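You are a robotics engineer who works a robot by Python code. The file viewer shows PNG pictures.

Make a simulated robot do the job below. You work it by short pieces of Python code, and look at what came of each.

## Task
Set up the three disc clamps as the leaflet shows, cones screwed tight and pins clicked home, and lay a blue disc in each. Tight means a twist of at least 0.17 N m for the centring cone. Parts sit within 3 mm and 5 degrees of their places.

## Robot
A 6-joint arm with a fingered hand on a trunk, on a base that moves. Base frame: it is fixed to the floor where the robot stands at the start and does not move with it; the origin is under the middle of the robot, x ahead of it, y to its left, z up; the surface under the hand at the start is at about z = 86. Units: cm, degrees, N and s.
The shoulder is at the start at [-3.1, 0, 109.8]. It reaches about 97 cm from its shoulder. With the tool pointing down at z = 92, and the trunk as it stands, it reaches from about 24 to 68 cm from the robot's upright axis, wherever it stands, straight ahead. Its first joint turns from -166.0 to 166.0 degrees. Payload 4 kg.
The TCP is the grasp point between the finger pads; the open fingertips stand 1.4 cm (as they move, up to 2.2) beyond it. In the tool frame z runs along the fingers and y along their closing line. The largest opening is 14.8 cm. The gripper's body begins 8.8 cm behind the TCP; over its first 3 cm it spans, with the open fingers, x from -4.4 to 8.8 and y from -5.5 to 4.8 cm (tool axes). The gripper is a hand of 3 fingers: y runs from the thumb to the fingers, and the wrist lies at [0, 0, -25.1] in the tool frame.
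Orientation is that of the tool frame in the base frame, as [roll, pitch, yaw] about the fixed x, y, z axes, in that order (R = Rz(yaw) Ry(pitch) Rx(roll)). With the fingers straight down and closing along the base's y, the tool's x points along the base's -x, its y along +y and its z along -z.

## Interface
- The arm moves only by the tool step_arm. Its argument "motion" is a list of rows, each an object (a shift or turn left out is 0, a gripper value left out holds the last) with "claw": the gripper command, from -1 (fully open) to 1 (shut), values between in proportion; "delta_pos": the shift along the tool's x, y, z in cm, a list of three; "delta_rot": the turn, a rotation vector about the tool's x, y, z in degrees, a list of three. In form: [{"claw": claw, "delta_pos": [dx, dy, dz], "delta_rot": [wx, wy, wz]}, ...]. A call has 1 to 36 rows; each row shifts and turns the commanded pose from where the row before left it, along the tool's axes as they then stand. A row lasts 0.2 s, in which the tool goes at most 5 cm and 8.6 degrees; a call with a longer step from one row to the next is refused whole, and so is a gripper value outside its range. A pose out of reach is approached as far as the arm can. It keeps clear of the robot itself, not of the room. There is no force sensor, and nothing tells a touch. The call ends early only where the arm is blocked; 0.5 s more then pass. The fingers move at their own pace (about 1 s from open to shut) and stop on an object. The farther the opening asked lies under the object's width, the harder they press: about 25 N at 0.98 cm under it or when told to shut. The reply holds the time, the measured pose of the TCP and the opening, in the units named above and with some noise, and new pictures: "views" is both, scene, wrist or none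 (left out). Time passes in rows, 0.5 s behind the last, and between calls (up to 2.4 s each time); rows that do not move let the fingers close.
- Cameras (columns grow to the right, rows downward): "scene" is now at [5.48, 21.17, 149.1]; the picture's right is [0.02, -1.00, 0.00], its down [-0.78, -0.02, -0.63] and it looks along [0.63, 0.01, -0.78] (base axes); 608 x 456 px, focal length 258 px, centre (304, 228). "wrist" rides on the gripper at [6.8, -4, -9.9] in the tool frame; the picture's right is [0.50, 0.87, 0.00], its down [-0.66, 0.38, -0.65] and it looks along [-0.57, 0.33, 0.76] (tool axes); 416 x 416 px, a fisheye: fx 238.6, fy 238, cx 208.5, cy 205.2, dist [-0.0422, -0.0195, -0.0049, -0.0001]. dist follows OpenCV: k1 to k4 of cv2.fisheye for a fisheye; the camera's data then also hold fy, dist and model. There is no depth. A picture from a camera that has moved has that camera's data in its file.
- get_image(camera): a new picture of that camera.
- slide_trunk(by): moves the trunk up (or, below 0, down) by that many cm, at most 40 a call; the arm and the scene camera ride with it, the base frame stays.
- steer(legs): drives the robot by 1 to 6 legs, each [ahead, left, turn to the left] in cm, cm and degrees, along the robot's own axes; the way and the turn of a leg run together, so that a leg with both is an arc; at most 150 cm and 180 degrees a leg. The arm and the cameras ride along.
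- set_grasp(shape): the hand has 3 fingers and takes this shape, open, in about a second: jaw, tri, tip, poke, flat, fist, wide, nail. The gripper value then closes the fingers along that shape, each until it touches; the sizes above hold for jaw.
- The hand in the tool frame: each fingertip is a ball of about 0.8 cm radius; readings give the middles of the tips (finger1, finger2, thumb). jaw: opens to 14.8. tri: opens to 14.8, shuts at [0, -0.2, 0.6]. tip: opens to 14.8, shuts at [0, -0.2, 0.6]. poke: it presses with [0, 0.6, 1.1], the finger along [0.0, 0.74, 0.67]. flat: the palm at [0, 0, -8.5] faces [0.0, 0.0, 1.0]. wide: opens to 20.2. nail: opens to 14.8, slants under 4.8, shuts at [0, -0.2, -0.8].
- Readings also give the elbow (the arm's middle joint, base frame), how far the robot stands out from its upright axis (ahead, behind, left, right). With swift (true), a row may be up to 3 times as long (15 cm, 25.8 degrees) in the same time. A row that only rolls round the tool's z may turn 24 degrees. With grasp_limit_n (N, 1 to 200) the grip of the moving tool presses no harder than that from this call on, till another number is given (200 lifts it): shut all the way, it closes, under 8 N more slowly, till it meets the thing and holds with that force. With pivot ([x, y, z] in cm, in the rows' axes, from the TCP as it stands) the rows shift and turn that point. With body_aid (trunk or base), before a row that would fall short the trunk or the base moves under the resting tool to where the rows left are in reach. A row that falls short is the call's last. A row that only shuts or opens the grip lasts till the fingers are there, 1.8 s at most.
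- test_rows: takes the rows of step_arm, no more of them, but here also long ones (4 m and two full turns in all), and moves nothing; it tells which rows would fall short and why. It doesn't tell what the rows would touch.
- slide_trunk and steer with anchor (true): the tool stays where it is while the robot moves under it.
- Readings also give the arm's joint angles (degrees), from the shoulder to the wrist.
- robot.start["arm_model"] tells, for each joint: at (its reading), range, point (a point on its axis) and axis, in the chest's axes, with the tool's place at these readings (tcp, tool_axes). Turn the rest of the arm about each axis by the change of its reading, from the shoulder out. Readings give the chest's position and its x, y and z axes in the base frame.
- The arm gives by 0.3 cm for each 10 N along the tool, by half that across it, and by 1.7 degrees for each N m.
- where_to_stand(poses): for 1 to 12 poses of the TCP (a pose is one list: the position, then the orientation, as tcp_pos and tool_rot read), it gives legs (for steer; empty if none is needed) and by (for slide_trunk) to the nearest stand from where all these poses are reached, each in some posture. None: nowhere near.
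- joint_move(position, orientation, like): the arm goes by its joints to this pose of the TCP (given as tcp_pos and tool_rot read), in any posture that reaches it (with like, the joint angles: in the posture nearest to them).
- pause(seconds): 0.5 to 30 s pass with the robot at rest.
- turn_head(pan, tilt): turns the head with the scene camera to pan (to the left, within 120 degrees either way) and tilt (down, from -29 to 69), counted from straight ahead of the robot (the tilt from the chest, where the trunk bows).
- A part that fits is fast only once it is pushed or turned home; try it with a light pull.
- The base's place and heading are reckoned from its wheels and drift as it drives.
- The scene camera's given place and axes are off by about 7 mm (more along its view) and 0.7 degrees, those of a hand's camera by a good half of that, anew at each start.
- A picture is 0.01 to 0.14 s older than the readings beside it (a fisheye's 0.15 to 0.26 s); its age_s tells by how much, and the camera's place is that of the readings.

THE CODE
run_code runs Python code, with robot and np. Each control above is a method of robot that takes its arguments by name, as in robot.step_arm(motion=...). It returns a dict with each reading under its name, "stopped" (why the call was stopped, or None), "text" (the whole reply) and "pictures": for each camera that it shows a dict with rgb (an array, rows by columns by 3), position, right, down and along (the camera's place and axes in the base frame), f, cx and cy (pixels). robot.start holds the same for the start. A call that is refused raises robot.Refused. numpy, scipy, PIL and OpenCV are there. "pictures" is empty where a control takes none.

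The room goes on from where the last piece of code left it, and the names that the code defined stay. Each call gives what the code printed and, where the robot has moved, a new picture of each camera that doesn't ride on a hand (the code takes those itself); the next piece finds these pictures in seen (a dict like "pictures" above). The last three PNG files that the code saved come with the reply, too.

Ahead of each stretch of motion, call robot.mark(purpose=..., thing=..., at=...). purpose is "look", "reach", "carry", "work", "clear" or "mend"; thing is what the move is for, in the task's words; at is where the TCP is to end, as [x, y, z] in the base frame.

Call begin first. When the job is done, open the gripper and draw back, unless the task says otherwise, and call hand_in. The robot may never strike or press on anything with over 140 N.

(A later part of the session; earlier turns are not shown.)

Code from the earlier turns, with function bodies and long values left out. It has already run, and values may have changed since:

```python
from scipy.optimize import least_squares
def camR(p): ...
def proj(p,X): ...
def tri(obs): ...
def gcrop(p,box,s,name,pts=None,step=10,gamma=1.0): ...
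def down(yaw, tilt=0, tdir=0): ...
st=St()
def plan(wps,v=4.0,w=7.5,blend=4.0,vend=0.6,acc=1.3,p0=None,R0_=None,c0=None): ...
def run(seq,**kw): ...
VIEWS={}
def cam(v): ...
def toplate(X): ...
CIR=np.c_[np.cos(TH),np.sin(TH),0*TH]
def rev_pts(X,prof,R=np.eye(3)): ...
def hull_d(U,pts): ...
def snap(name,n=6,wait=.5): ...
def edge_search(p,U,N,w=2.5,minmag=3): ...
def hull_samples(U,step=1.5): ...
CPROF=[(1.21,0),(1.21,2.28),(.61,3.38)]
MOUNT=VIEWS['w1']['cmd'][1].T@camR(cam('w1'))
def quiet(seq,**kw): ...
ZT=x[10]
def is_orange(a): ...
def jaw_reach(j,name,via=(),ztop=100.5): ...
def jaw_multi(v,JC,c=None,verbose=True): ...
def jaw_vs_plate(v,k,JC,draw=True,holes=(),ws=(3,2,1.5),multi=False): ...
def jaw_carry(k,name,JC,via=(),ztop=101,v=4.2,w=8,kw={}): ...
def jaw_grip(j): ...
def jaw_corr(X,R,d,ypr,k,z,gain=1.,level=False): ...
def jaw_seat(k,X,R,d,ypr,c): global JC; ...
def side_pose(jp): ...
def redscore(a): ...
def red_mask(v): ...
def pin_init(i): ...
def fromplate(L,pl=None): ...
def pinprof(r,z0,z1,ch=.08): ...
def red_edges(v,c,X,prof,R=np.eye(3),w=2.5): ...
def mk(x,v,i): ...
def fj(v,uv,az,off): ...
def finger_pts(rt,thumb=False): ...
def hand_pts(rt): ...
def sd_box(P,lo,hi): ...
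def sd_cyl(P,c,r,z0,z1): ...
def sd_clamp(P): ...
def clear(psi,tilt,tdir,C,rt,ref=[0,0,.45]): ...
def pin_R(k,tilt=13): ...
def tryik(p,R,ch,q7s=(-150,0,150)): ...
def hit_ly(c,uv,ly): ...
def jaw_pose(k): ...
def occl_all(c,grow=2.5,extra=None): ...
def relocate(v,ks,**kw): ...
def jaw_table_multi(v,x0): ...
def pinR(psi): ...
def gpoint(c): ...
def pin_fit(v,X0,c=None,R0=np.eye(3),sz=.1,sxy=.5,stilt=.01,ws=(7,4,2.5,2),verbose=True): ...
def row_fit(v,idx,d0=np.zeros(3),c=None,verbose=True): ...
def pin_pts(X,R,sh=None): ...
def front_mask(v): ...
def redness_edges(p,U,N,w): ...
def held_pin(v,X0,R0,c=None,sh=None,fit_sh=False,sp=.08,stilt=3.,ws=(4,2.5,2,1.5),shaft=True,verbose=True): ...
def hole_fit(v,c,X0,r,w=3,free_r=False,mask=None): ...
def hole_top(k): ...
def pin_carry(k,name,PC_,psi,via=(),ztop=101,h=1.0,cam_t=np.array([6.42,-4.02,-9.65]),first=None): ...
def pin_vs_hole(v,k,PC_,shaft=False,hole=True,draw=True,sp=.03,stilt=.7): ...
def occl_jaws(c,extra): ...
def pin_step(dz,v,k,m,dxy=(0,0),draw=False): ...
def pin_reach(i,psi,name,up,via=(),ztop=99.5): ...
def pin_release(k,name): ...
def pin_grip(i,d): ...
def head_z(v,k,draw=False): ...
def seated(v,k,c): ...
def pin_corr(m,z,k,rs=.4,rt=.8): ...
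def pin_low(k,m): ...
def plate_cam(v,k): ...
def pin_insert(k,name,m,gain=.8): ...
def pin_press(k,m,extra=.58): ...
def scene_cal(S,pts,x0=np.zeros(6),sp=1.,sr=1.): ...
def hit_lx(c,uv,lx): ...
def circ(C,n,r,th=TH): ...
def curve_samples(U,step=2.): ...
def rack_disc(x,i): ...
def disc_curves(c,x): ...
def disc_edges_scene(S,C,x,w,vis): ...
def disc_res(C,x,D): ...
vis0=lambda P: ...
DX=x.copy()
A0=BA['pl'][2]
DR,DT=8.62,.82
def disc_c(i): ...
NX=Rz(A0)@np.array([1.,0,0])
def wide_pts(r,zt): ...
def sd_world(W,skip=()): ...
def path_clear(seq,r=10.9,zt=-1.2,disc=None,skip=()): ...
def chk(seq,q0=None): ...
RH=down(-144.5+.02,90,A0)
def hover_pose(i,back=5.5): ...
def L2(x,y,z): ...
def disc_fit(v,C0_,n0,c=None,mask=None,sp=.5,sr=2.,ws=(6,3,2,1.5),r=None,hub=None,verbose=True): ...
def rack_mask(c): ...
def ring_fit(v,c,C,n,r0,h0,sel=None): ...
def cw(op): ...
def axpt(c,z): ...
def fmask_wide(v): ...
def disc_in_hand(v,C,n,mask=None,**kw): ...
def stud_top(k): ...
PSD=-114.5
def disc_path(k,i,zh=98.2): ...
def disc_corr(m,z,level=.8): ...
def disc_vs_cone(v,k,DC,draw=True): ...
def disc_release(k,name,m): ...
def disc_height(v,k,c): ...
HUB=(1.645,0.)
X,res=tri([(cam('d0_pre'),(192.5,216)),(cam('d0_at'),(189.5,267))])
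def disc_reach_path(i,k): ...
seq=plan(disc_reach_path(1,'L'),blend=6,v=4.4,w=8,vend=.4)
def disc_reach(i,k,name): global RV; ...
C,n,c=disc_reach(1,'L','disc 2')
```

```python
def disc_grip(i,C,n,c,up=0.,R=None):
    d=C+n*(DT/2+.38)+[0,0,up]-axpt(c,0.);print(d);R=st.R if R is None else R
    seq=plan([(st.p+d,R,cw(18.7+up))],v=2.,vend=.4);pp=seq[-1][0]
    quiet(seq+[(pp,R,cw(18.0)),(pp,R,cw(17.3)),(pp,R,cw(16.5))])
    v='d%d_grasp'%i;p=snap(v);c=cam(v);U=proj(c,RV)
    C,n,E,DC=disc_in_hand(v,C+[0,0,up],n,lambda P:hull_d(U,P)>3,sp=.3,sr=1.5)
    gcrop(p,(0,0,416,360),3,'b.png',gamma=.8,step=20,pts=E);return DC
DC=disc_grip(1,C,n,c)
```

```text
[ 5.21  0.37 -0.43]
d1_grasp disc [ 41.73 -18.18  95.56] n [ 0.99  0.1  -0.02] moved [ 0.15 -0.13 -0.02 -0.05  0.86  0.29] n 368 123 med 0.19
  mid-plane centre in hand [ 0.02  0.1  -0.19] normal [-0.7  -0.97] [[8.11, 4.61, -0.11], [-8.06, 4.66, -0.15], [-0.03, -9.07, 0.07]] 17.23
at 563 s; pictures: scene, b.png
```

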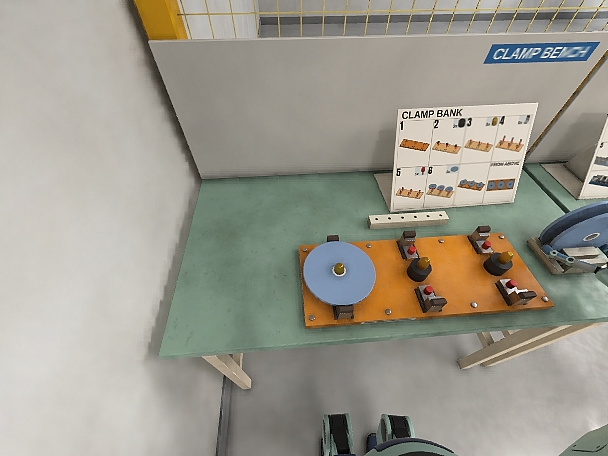

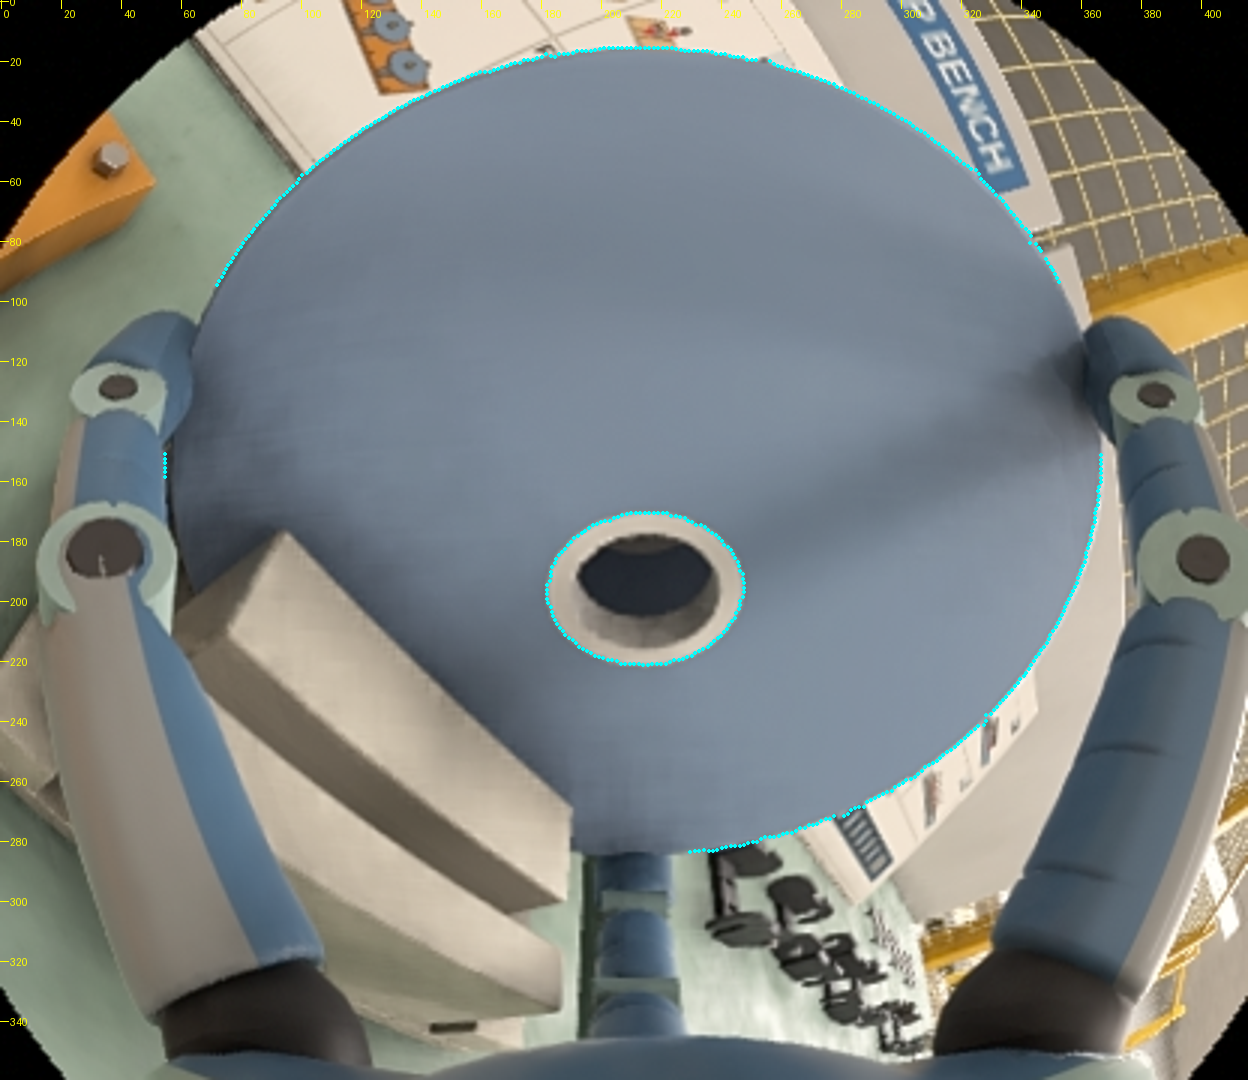

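```python
def disc_path(k,zh=96.15):
    ly={'L':21,'M':0,'R':-21}[k];lx=toplate(st.p)[0]
    w=[(st.p+[0,0,10.5]-NX*.15,None,None)]
    if k=='M': w+=[(L2(lx-6,-35,108),down(-141,70,A0),None),(L2(-3,-19,107.5),down(-130,38,A0),None),(L2(0,-4,103),down(PSD,5,A0),None)]
    if k=='R': w+=[(L2(lx-3,-34,107.5),down(-138,62,A0),None),(L2(0,-24,103.5),down(PSD-4,14,A0),None)]
    w+=[(L2(0,ly,zh+2.6),down(PSD),None),(L2(0,ly,zh),down(PSD),None)];return w
DISC_IN=[2]
seq=plan(disc_path('M'),blend=5,v=4.,w=7,vend=.4,acc=.9);chk(seq)
print([np.round(toplate(s[0]),1).tolist() for s in seq[:7]]);cl=path_clear(seq[4:],r=9.3,zt=-.1,disc=-.18);print(cl)
assert min(v[0] for v in cl.values())>1.2
robot.mark(purpose='carry',thing='disc 2',at=list(stud_top('M')+[0,0,.5]))
run(seq);snap('M_dh');m=disc_vs_cone('M_dh','M',(DC[0]+MOUNT.T@[.08,0,.17],DC[1]))
gcrop(VIEWS['M_dh'],(0,0,416,360),3,'b.png',gamma=.8,step=20)
```

```text
rows 23 err 0.00 min [ 10.   1.   0.  79.   2.  40. -83.] max [ 66.  61.   0. 120. 112.  83.  13.] end [ 10.  12.   0. 115.   2.  44.  13.] step [ 6.  7.  0.  7. 12.  6. 12.]
[[3.3, -43.9, 96.6], [3.3, -43.9, 98.4], [3.3, -43.9, 101.1], [2.8, -43.3, 104.5], [1.5, -41.3, 106.4], [-0.3, -38.5, 107.2], [-1.8, -35.4, 107.7]]
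{'coneM': (1.8, 18), 'jawsM': (2.9, 18)}
t 567.9 tcp [34.73, 25.29, 95.87] err [-0.   -0.05 -0.28] roterr [ 0.09 -0.04 -0.1 ] open 17.24 q [10.4, 12.4, 0.0, 115.4, 2.5, 43.4, 12.5] stopped None
  mid-plane centre in hand [ 0.05  0.08 -0.01] normal [-0.6 -0.9] [[7.94, 4.65, -0.16], [-8.06, 4.66, -0.15], [-0.03, -9.07, 0.07]] 17.24
plate_pose M_dh [-0.   -0.   -0.11 -0.   -0.   -0.  ] +- [0.05 0.12 0.04] n 0 21 0 med 0.11 []
  cone seen off [-0.01 -0.07] 18 | disc bottom - seat [0.05 0.14 3.87] tilt [0.91 0.18] tcp-cmd [-0.01 -0.05 -0.24]
at 568 s; pictures: scene, a.png, b.png
```

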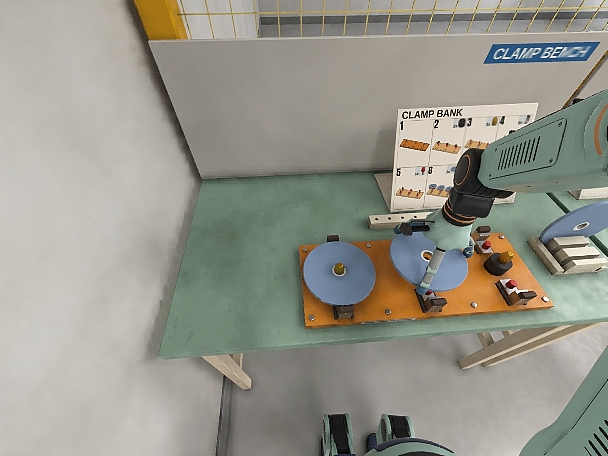

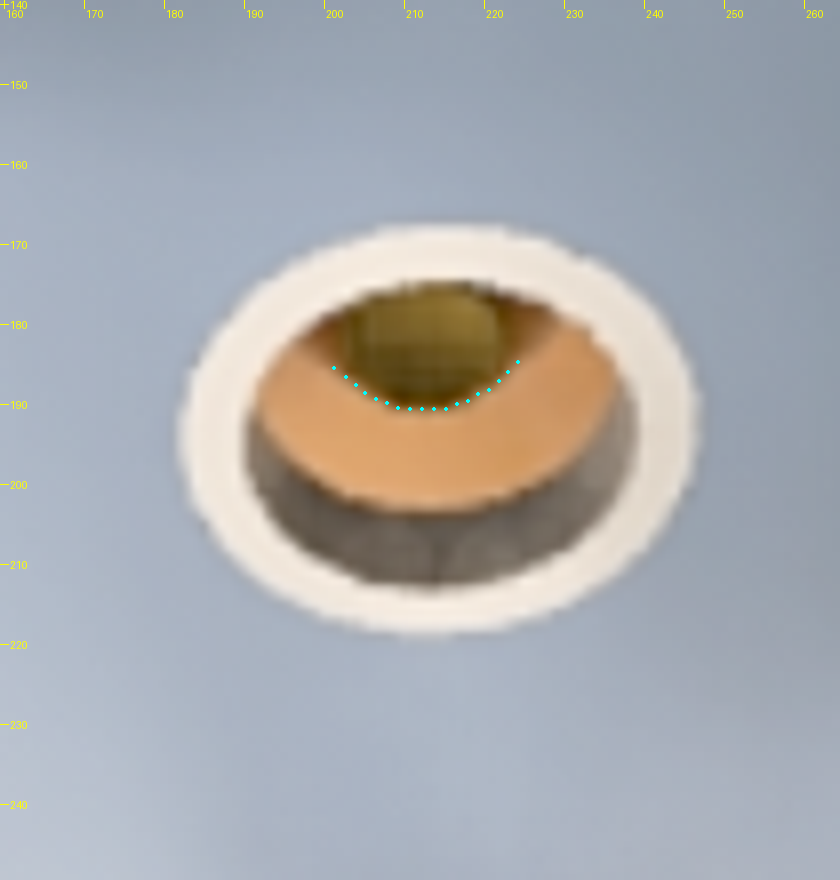

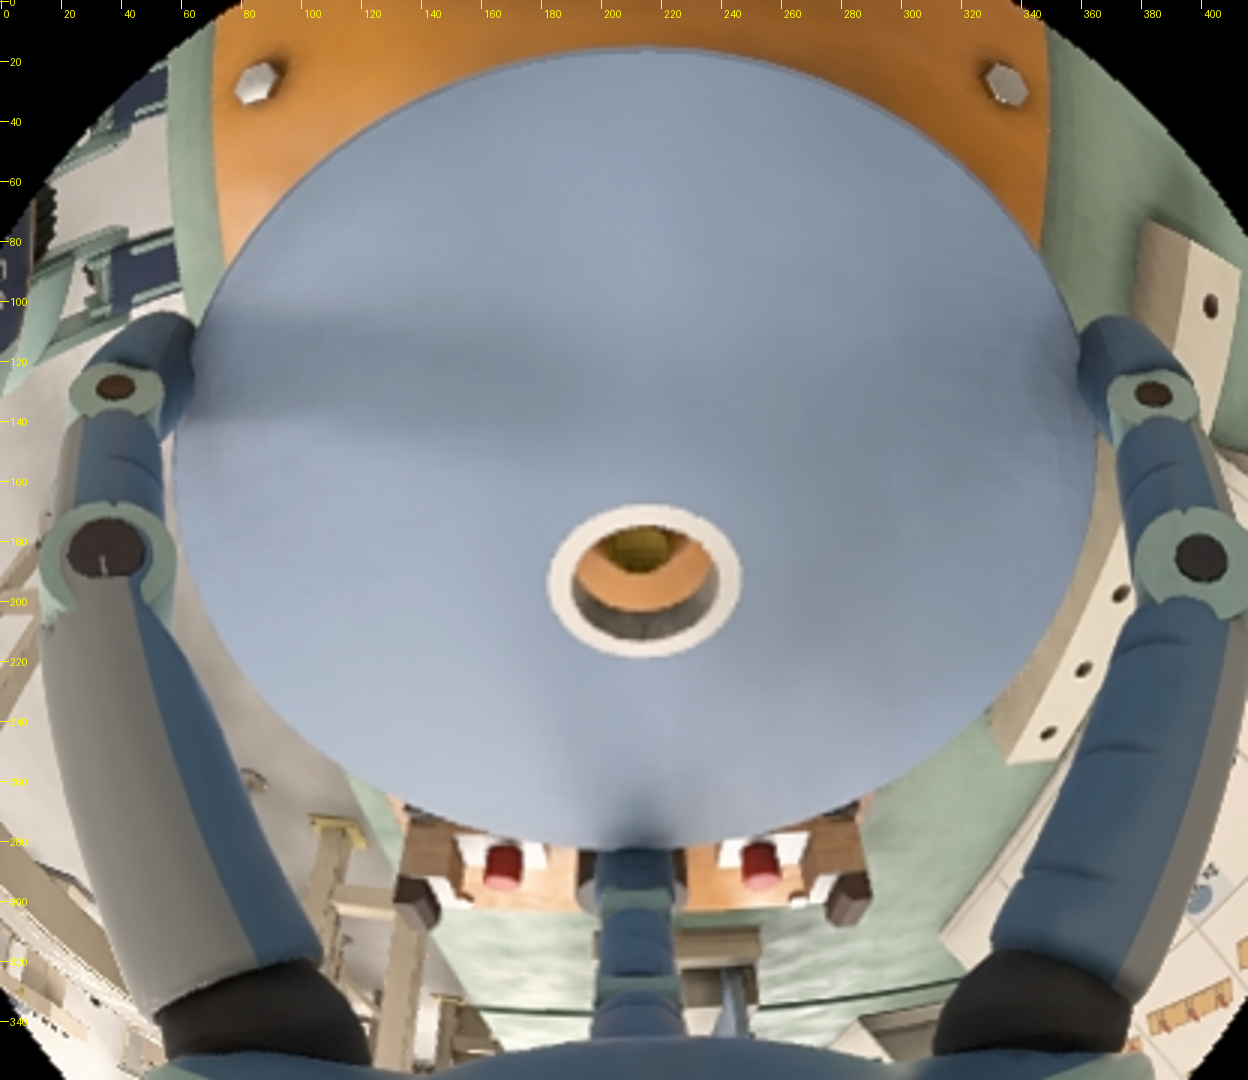

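```python
robot.mark(purpose='carry',thing='disc 2',at=list(np.r_[st.p[:2],92.3]))
p1,R1=disc_corr(m,2.55);z0=st.p[2]
quiet([(np.r_[p1[:2],z],R1,st.claw) for z in (z0-.25,z0*.4+p1[2]*.6,p1[2])])
snap('M_dl');m=disc_vs_cone('M_dl','M',m['DC'])
```

```text
mid-plane centre in hand [ 0.05  0.08 -0.01] normal [-0.62 -0.89] [[7.94, 4.65, -0.16], [-7.98, 4.71, -0.19], [-0.03, -9.07, 0.07]] 17.24
plate_pose M_dl [-0.03 -0.    0.09  0.01  0.   -0.02] +- [0.05 0.12 0.04] n 0 22 0 med 0.13 []
  cone seen off [-0.05 -0.28] 42 | disc bottom - seat [0.08 0.01 2.67] tilt [0.37 0.2 ] tcp-cmd [-0.02  0.04 -0.17]
at 570 s; pictures: scene, a.png
```

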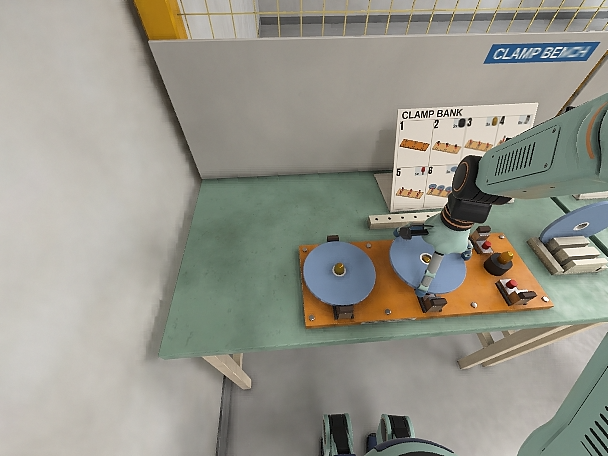

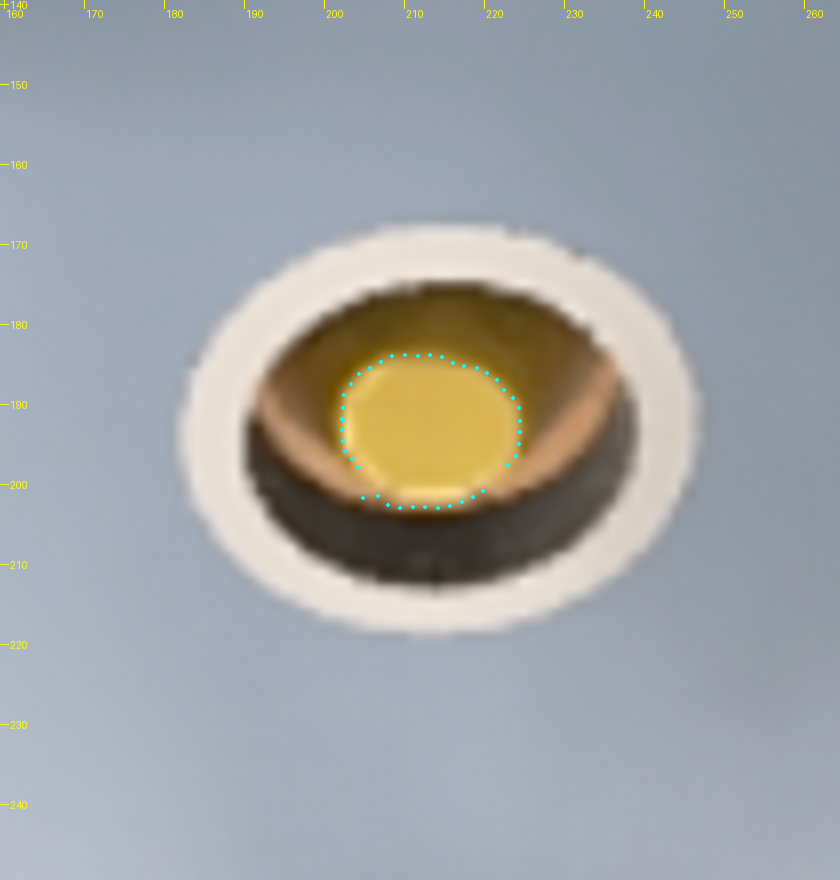

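```python
assert np.linalg.norm(m['d'][:2])<.2
p1,R1=disc_corr(m,.0,level=.5);z0=st.p[2]
quiet([(np.r_[p1[:2],z0+(p1[2]-z0)*f],R1,st.claw) for f in (.1,.24,.42,.62,.8,.93,1.02)])
snap('M_ds');m=disc_vs_cone('M_ds','M',m['DC'])
```

```text
mid-plane centre in hand [ 0.08  0.09 -0.04] normal [-0.46 -0.99] [[8.11, 4.57, -0.11], [-7.98, 4.71, -0.19], [-0.03, -9.07, 0.07]] 17.28
plate_pose M_ds [-0.08 -0.   -0.1   0.01  0.   -0.03] +- [0.06 0.12 0.03] n 0 49 0 med 0.10 []
  cone seen off [-0.05 -0.02] 46 | disc bottom - seat [0.02 0.   0.13] tilt [ 0.03 -0.22] tcp-cmd [0.22 0.07 0.04]
at 572 s; pictures: scene, a.png
```

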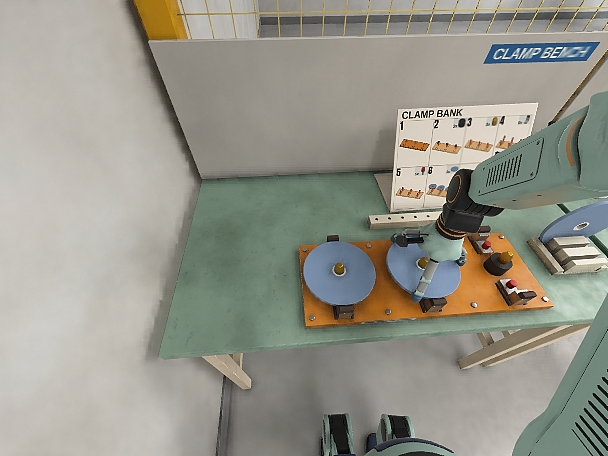

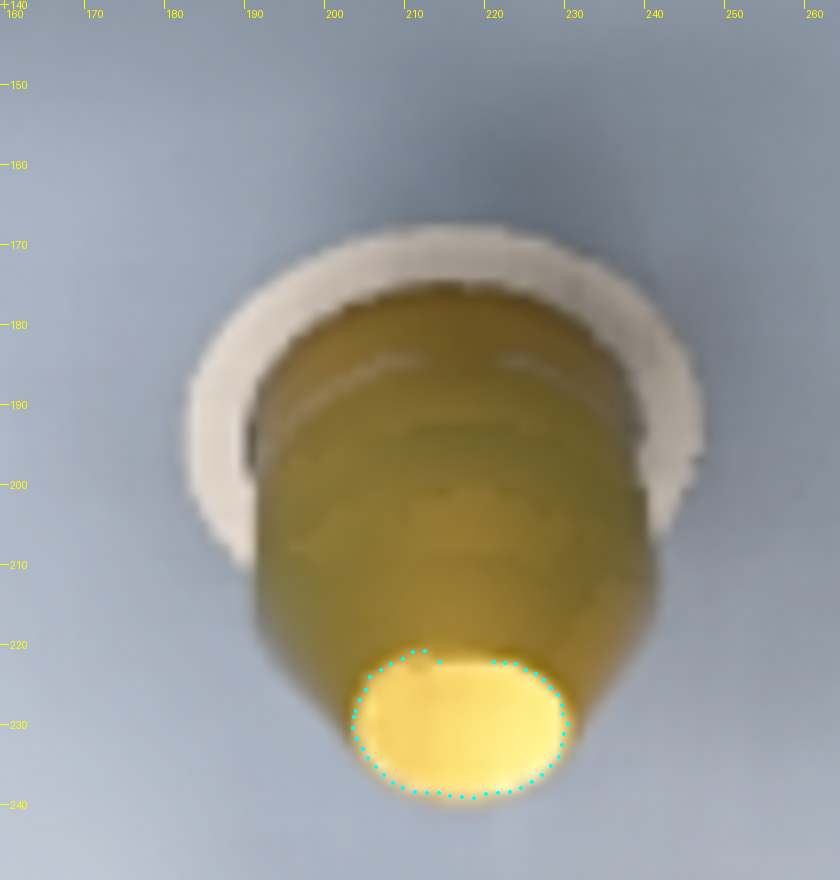

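```python
c=disc_release('M','disc 2',m); disc_height('M_dr','M',c)
DISC_ON=['L','M']
print(DISC_IN)
```

```text
plate_pose M_dr [-0.03 -0.    0.06  0.01 -0.02  0.  ] +- [0.05 0.12 0.02] n 0 55 0 med 0.09 []
M_dr disc [34.7  25.37 92.54] n [-0.  0. -1.] moved [-0.03  0.03  0.01  0.06  0.01  0.  ] n 492 0 med 0.12
  top face - spacer top [-0.03  0.03  0.93] tilt [ 0.01 -0.06]
M_dr axis off [-0.04 -0.04] top face over spacer 0.89 radii [1.65 0.56 8.69]
[2]
at 574 s; pictures: scene, b.png
```

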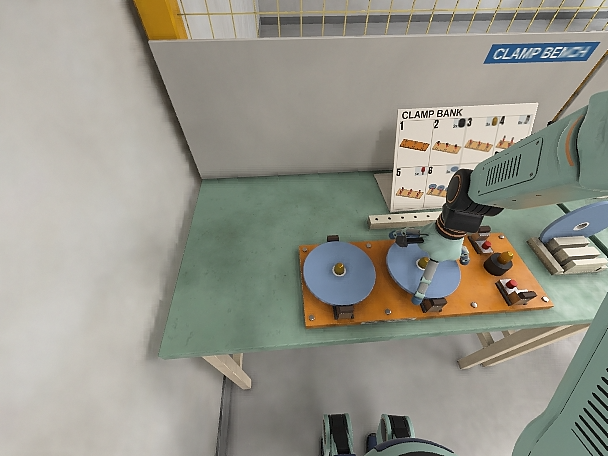

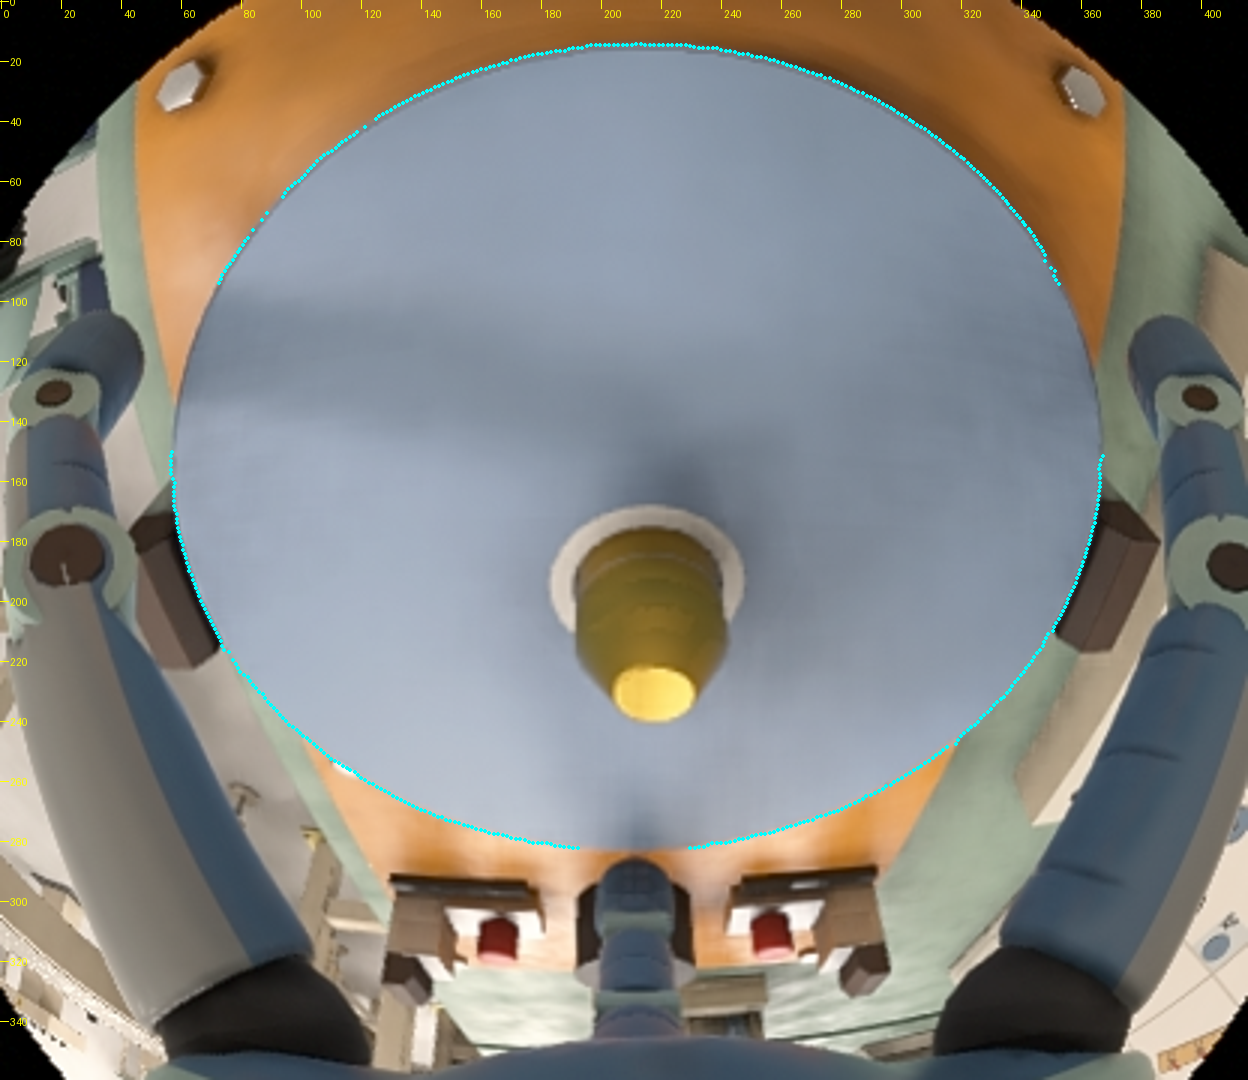

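```python
seq=plan(disc_reach_path(2,'M'),blend=6,v=4.4,w=7.6,vend=.4);chk(seq)
print(path_clear(seq[3:],r=10.4,zt=-.8))
print(RH,toplate(seq[-1][0]))
for v in ('d1_grasp','d0_grasp'):
    print(v,toplate(VIEWS[v]['tcp']),toplate(VIEWS[v]['cmd'][0]))
gcrop(VIEWS['d1_grasp'],(0,0,416,416),3,'b.png',gamma=.8,step=20)
```

```text
rows 20 err 0.00 min [ 11.   4.   0.  80.   3.  39. -86.] max [ 68.  61.   0. 117. 111.  86.  11.] end [ 64.  61.   0.  80. 111.  85. -85.] step [ 7.  8.  0.  7. 14.  6. 14.]
{'rack': (2.2, 16)}
[[-0.05  0.08  1.  ]
 [ 0.5  -0.86  0.1 ]
 [ 0.87  0.5  -0.  ]] [  1.71 -43.8   96.31]
d1_grasp [  3.42 -44.01  95.48] [  3.35 -43.94  95.59]
d0_grasp [ -0.26 -44.06  95.61] [ -0.35 -43.99  95.73]
at 574 s; pictures: b.png
```

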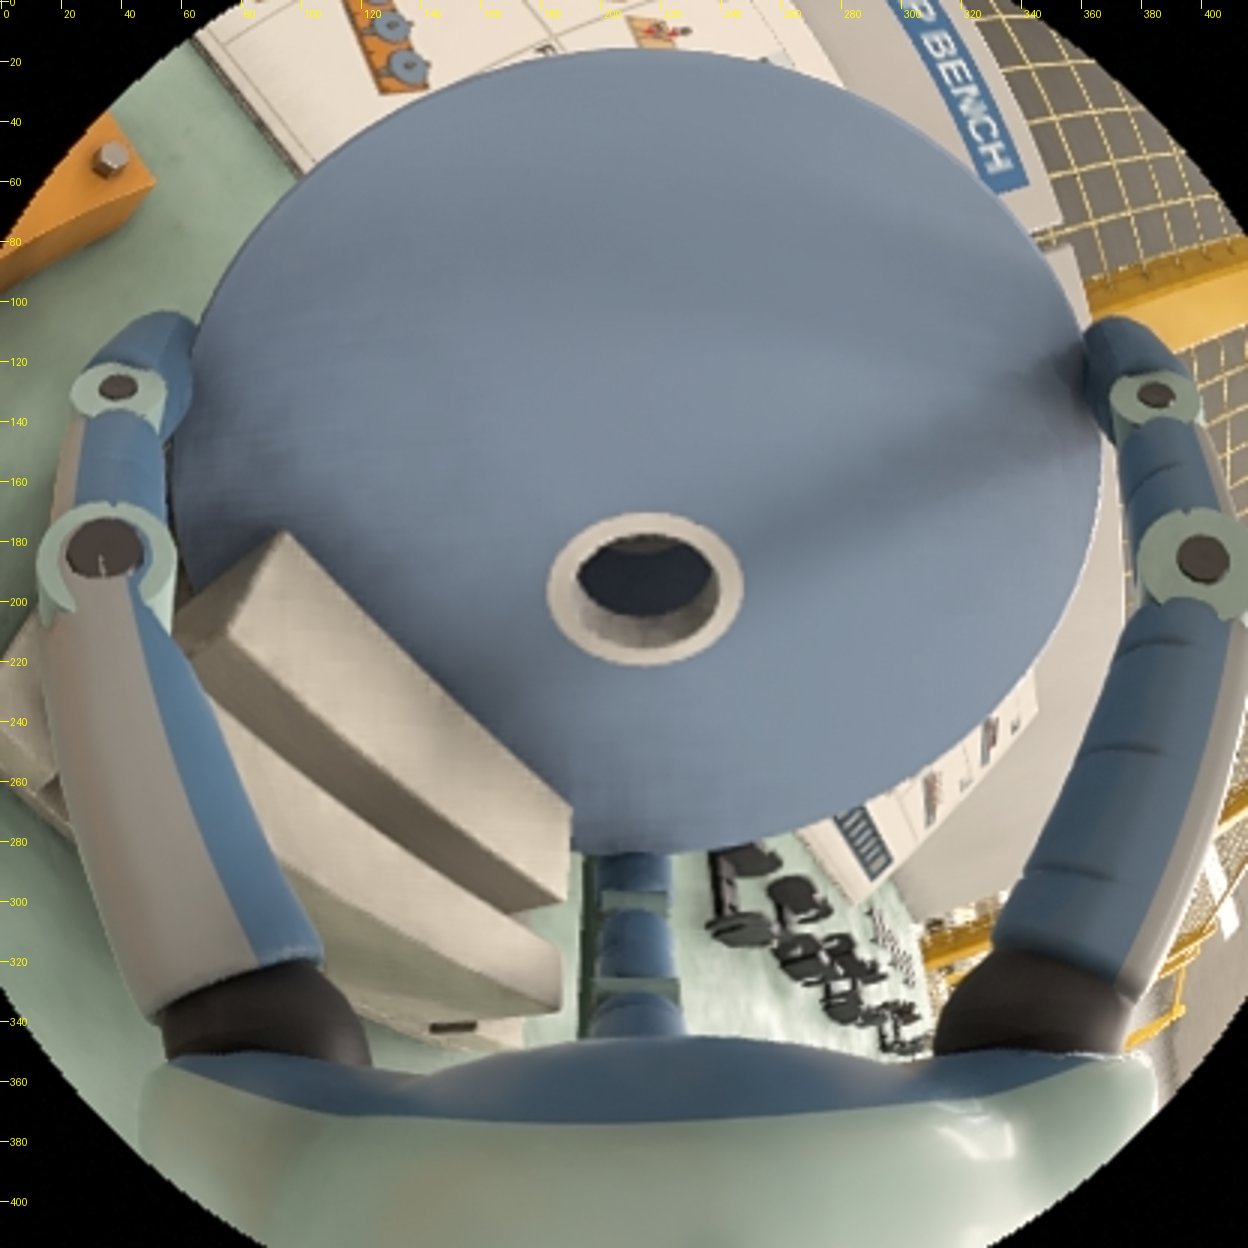

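```python
C,n,c=disc_reach(2,'M','disc 3')
```

```text
rows 20 err 0.00 min [ 11.   4.   0.  80.   3.  39. -86.] max [ 68.  61.   0. 117. 111.  86.  11.] end [ 64.  61.   0.  80. 111.  85. -85.] step [ 7.  8.  0.  7. 14.  6. 14.]
t 578.1 tcp [40.76, -18.05, 96.07] err [ 0.11  0.04 -0.24] roterr [ 0.18  0.22 -0.08] open 19.01 q [64.2, 61.1, 0.0, 80.2, 111.3, 84.4, -84.5] stopped None
d2_pre disc [ 45.27 -17.9   95.63] n [ 0.99  0.1  -0.01] moved [ 0.15 -0.08  0.01 -0.04  0.47  0.39] n 353 94 med 0.23
[  6.32 -44.06  95.63] 5.7626517726276925 -0.4739769002784087
at 579 s; pictures: scene, b.png
```

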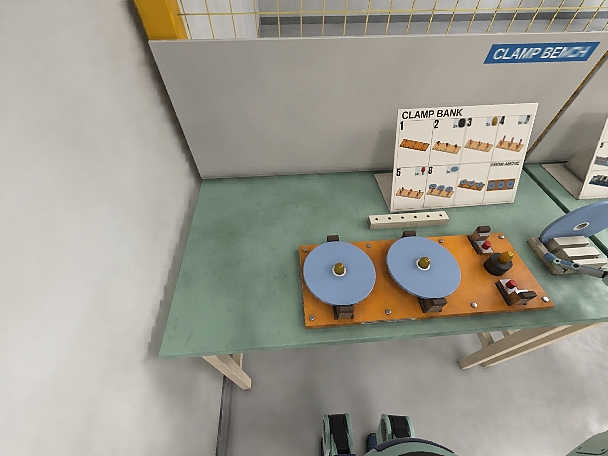

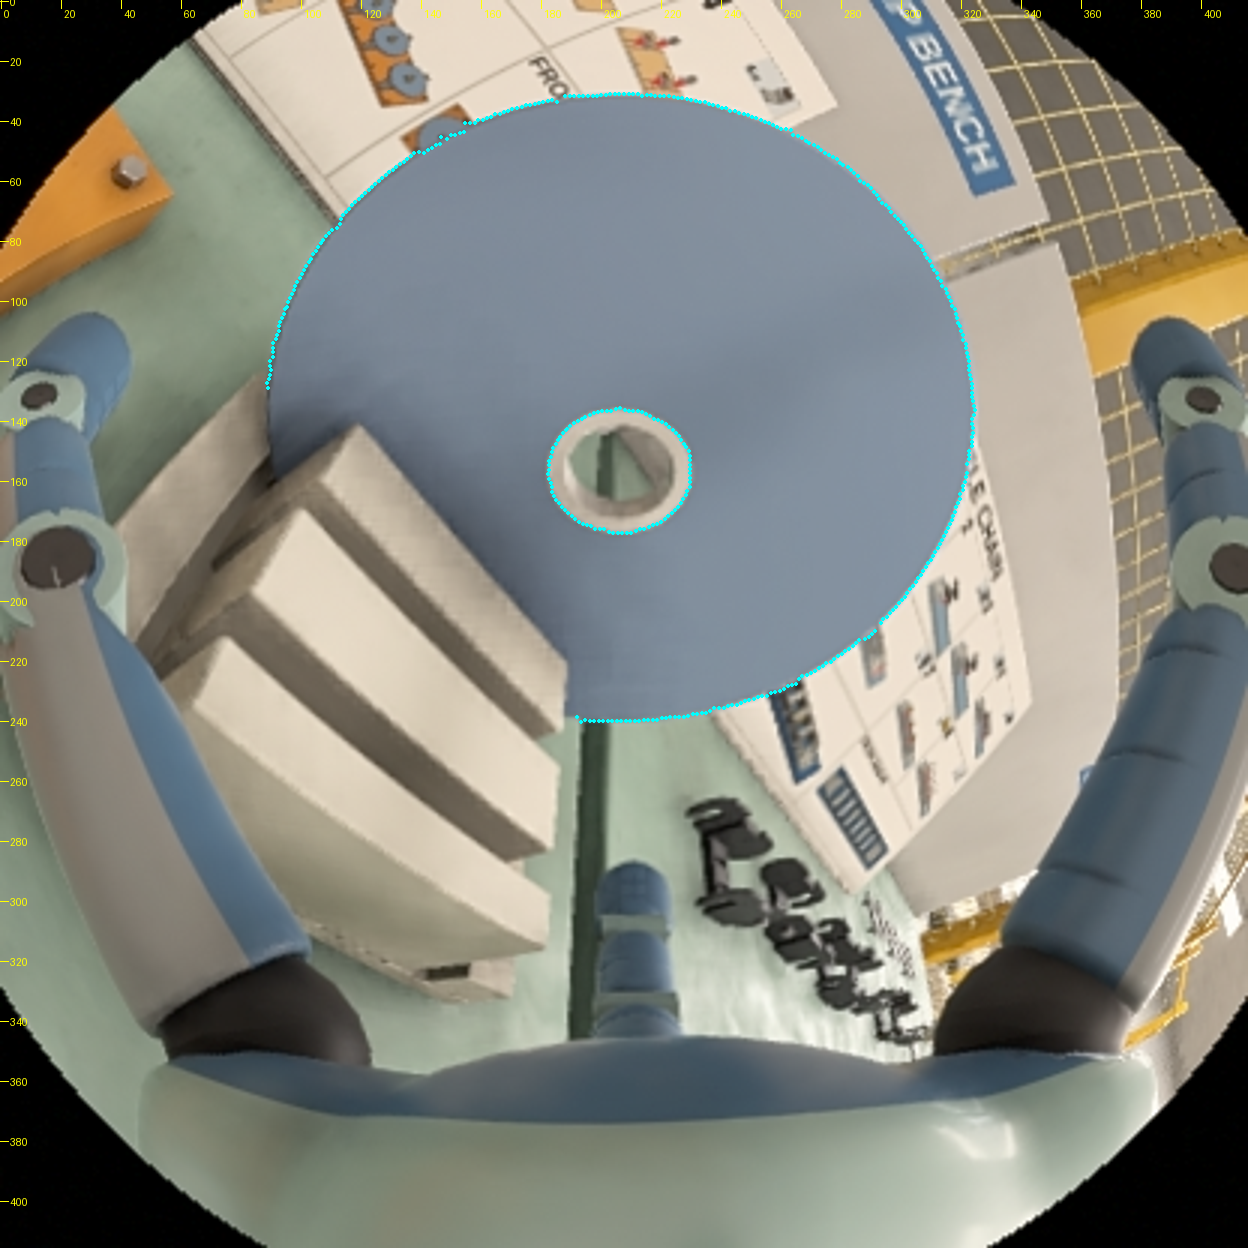

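```python
DC=disc_grip(2,C,n,c,up=.7)
print(toplate(st.p),toplate(np.array(st.r['tcp_pos'])),st.r['stopped'],st.r['joint angles'])
DISC_IN=[]
seq=plan(disc_path('R'),blend=5,v=4.,w=7,vend=.4,acc=.9);chk(seq);print(path_clear(seq[4:],r=9.3,zt=-.1,disc=-.18))
for p,R,cl in seq[:8]: print(toplate(p),R[:,2])
```

```text
[5.26 0.23 0.1 ]
d2_grasp disc [ 45.1  -17.92  96.21] n [ 0.99  0.14 -0.08] moved [-0.17 -0.01 -0.12 -0.01  3.89  2.21] n 218 49 med 0.49
  mid-plane centre in hand [ 0.02 -0.03 -0.3 ] normal [-2.08 -4.46] [[7.46, 4.39, 0.18], [-8.25, 4.72, -0.31], [0.03, -9.6, -0.38]] 16.77
[  6.96 -44.08  96.41] [  6.89 -44.07  96.05] None [59.7, 62.7, 0.0, 74.3, 114.4, 79.9, -81.8]
rows 22 err 0.00 min [ 34.  18.   0.  75.   6.  49. -81.] max [ 61.  61.   0. 100. 114.  80. -12.] end [ 34.  25.   0.  95.   6.  53. -13.] step [ 3.  6.  0.  5. 10.  5.  7.]
{'coneR': (1.8, 17), 'jawsR': (2.9, 17)}
[  6.95 -44.08  97.42] [1.  0.1 0. ]
[  6.92 -44.08  99.28] [1.  0.1 0. ]
[  6.88 -44.08 102.  ] [1.  0.1 0. ]
[  6.58 -43.17 105.36] [1.  0.1 0. ]
[  6.12 -41.6  106.66] [ 0.99  0.1  -0.1 ]
[  5.54 -39.59 107.17] [ 0.97  0.1  -0.22]
[  4.86 -37.22 107.26] [ 0.94  0.1  -0.33]
[  4.13 -34.89 107.1 ] [ 0.9   0.09 -0.43]
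at 582 s; pictures: scene, b.png
```

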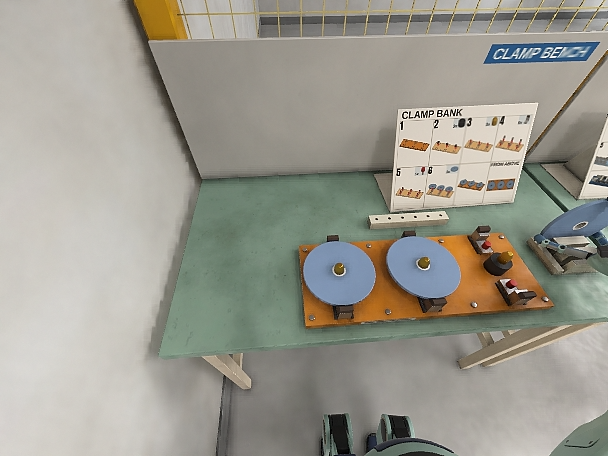

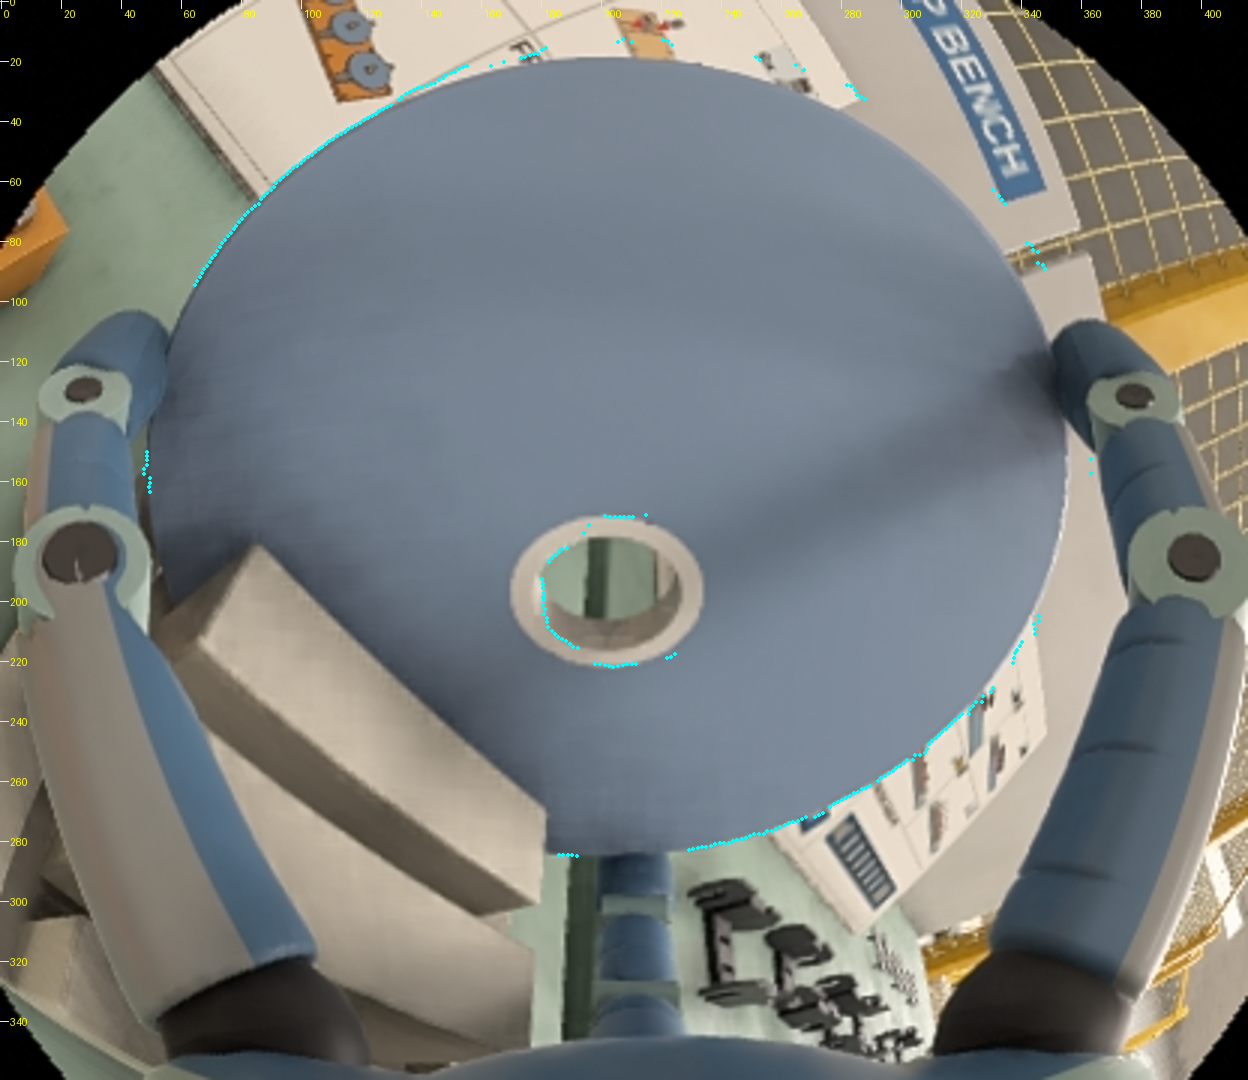

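```python
v='d2_grasp';p=VIEWS[v];c=cam(v);U=proj(c,RV)
C2,n2,E,DC=disc_in_hand(v,C+[0,0,0.],n,lambda P:hull_d(U,P)>3,sp=.3,sr=1.5)
gcrop(p,(0,0,416,360),3,'b.png',gamma=.8,step=20,pts=E)
for v in ('d0_grasp','d1_grasp','M_dh','d2_pre','d2_grasp'):
    t=VIEWS[v]['tips'];print(v,np.hypot(t[:,0],t[:,1]),t[:,2])
print({k:st.r[k] for k in st.r if k not in('pictures','text')})
```

```text
d2_grasp disc [ 45.29 -17.78  95.63] n [ 0.99  0.1  -0.04] moved [ 0.02  0.13  0.   -0.05  1.67  0.11] n 377 121 med 0.20
  mid-plane centre in hand [-0.42 -0.4  -0.09] normal [-1.22 -1.53] [[7.46, 4.39, 0.18], [-8.25, 4.72, -0.31], [0.03, -9.6, -0.38]] 16.77
d0_grasp [9.17 9.3  9.12] [-0.09 -0.12 -0.12]
d1_grasp [9.33 9.31 9.07] [-0.11 -0.15  0.07]
M_dh [9.2  9.31 9.07] [-0.16 -0.15  0.07]
d2_pre [10.33 10.29 10.37] [-0.77 -0.71 -0.9 ]
d2_grasp [8.66 9.5  9.6 ] [ 0.18 -0.31 -0.38]
{'stopped': None, 'clock': 582.0, 'tcp_pos': [45.83, -17.86, 96.05], 'tool_rot': [90.5, -60.0, 94.8], 'opening': 16.77, 'shape': 'wide', 'fingertips': [[7.46, 4.39, 0.18], [-8.25, 4.72, -0.31], [0.03, -9.6, -0.38]], 'joint angles': [59.7, 62.7, 0.0, 74.3, 114.4, 79.9, -81.8], 'elbow': [11.42, 2.68, 120.87], 'trunk travel left (down, up)': [-25.0, 6.7], 'robot x, y, heading': [-5.27, 32.59, 0.2], 'stands out': [52.4, 29.3, 33.3, 60.2], 'chest position': [-11.2, 32.84, 110.24], 'chest axes': [[0.9881, 0.0005, -0.1539], [-0.0005, 1.0, 0.0001], [0.1539, 0.0, 0.9881]], 'head pan, tilt': [1.2, 51.1]}
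at 582 s; pictures: b.png
```

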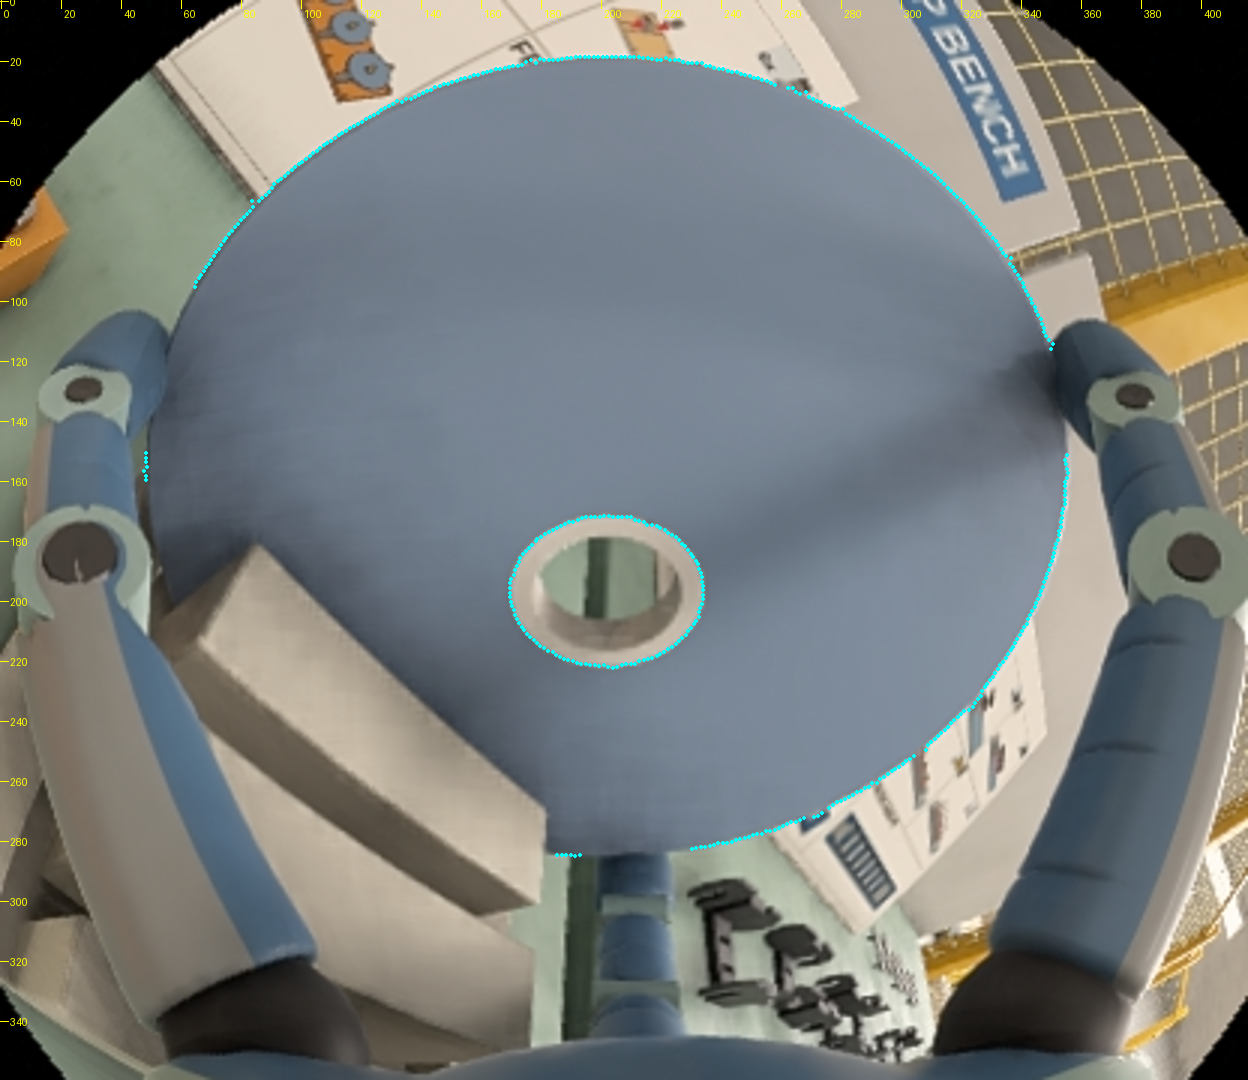

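```python
robot.mark(purpose='carry',thing='disc 3',at=list(stud_top('R')+[0,0,.7]))
p0=st.p.copy()
run([(p0,st.R,cw(16.15)),(p0+[0,0,.8],st.R,cw(16.15)),(p0+[0,0,2.0],st.R,cw(16.15)),(p0+[0,0,3.0],st.R,cw(16.15))])
v='d2_lift';p=snap(v,wait=0);c=cam(v);U=proj(c,RV)
C3,n3,E,DC=disc_in_hand(v,c['position']+camR(c)@DC[0],camR(c)@DC[1],lambda P:hull_d(U,P)>3,sp=.3,sr=1.5,ws=(6,4,2,1.5))
print(toplate(C3))
gcrop(p,(0,0,416,360),3,'b.png',gamma=.8,step=20,pts=E)
```

```text
t 583.3 tcp [46.02, -17.92, 99.17] err [ 0.11 -0.06 -0.24] roterr [ 0.16  0.41 -0.23] open 16.74 q [60.1, 59.2, 0.0, 75.9, 113.6, 79.2, -79.7] stopped None
d2_lift disc [ 45.39 -17.76  98.44] n [ 0.99  0.11 -0.04] moved [ 0.05  0.02 -0.06 -0.01  0.09  0.11] n 416 121 med 0.20
  mid-plane centre in hand [-0.46 -0.45 -0.04] normal [-1.25 -1.67] [[7.39, 4.33, 0.2], [-8.25, 4.72, -0.31], [0.03, -9.6, -0.38]] 16.74
[  6.46 -43.93  98.44]
at 583 s; pictures: scene, b.png
```

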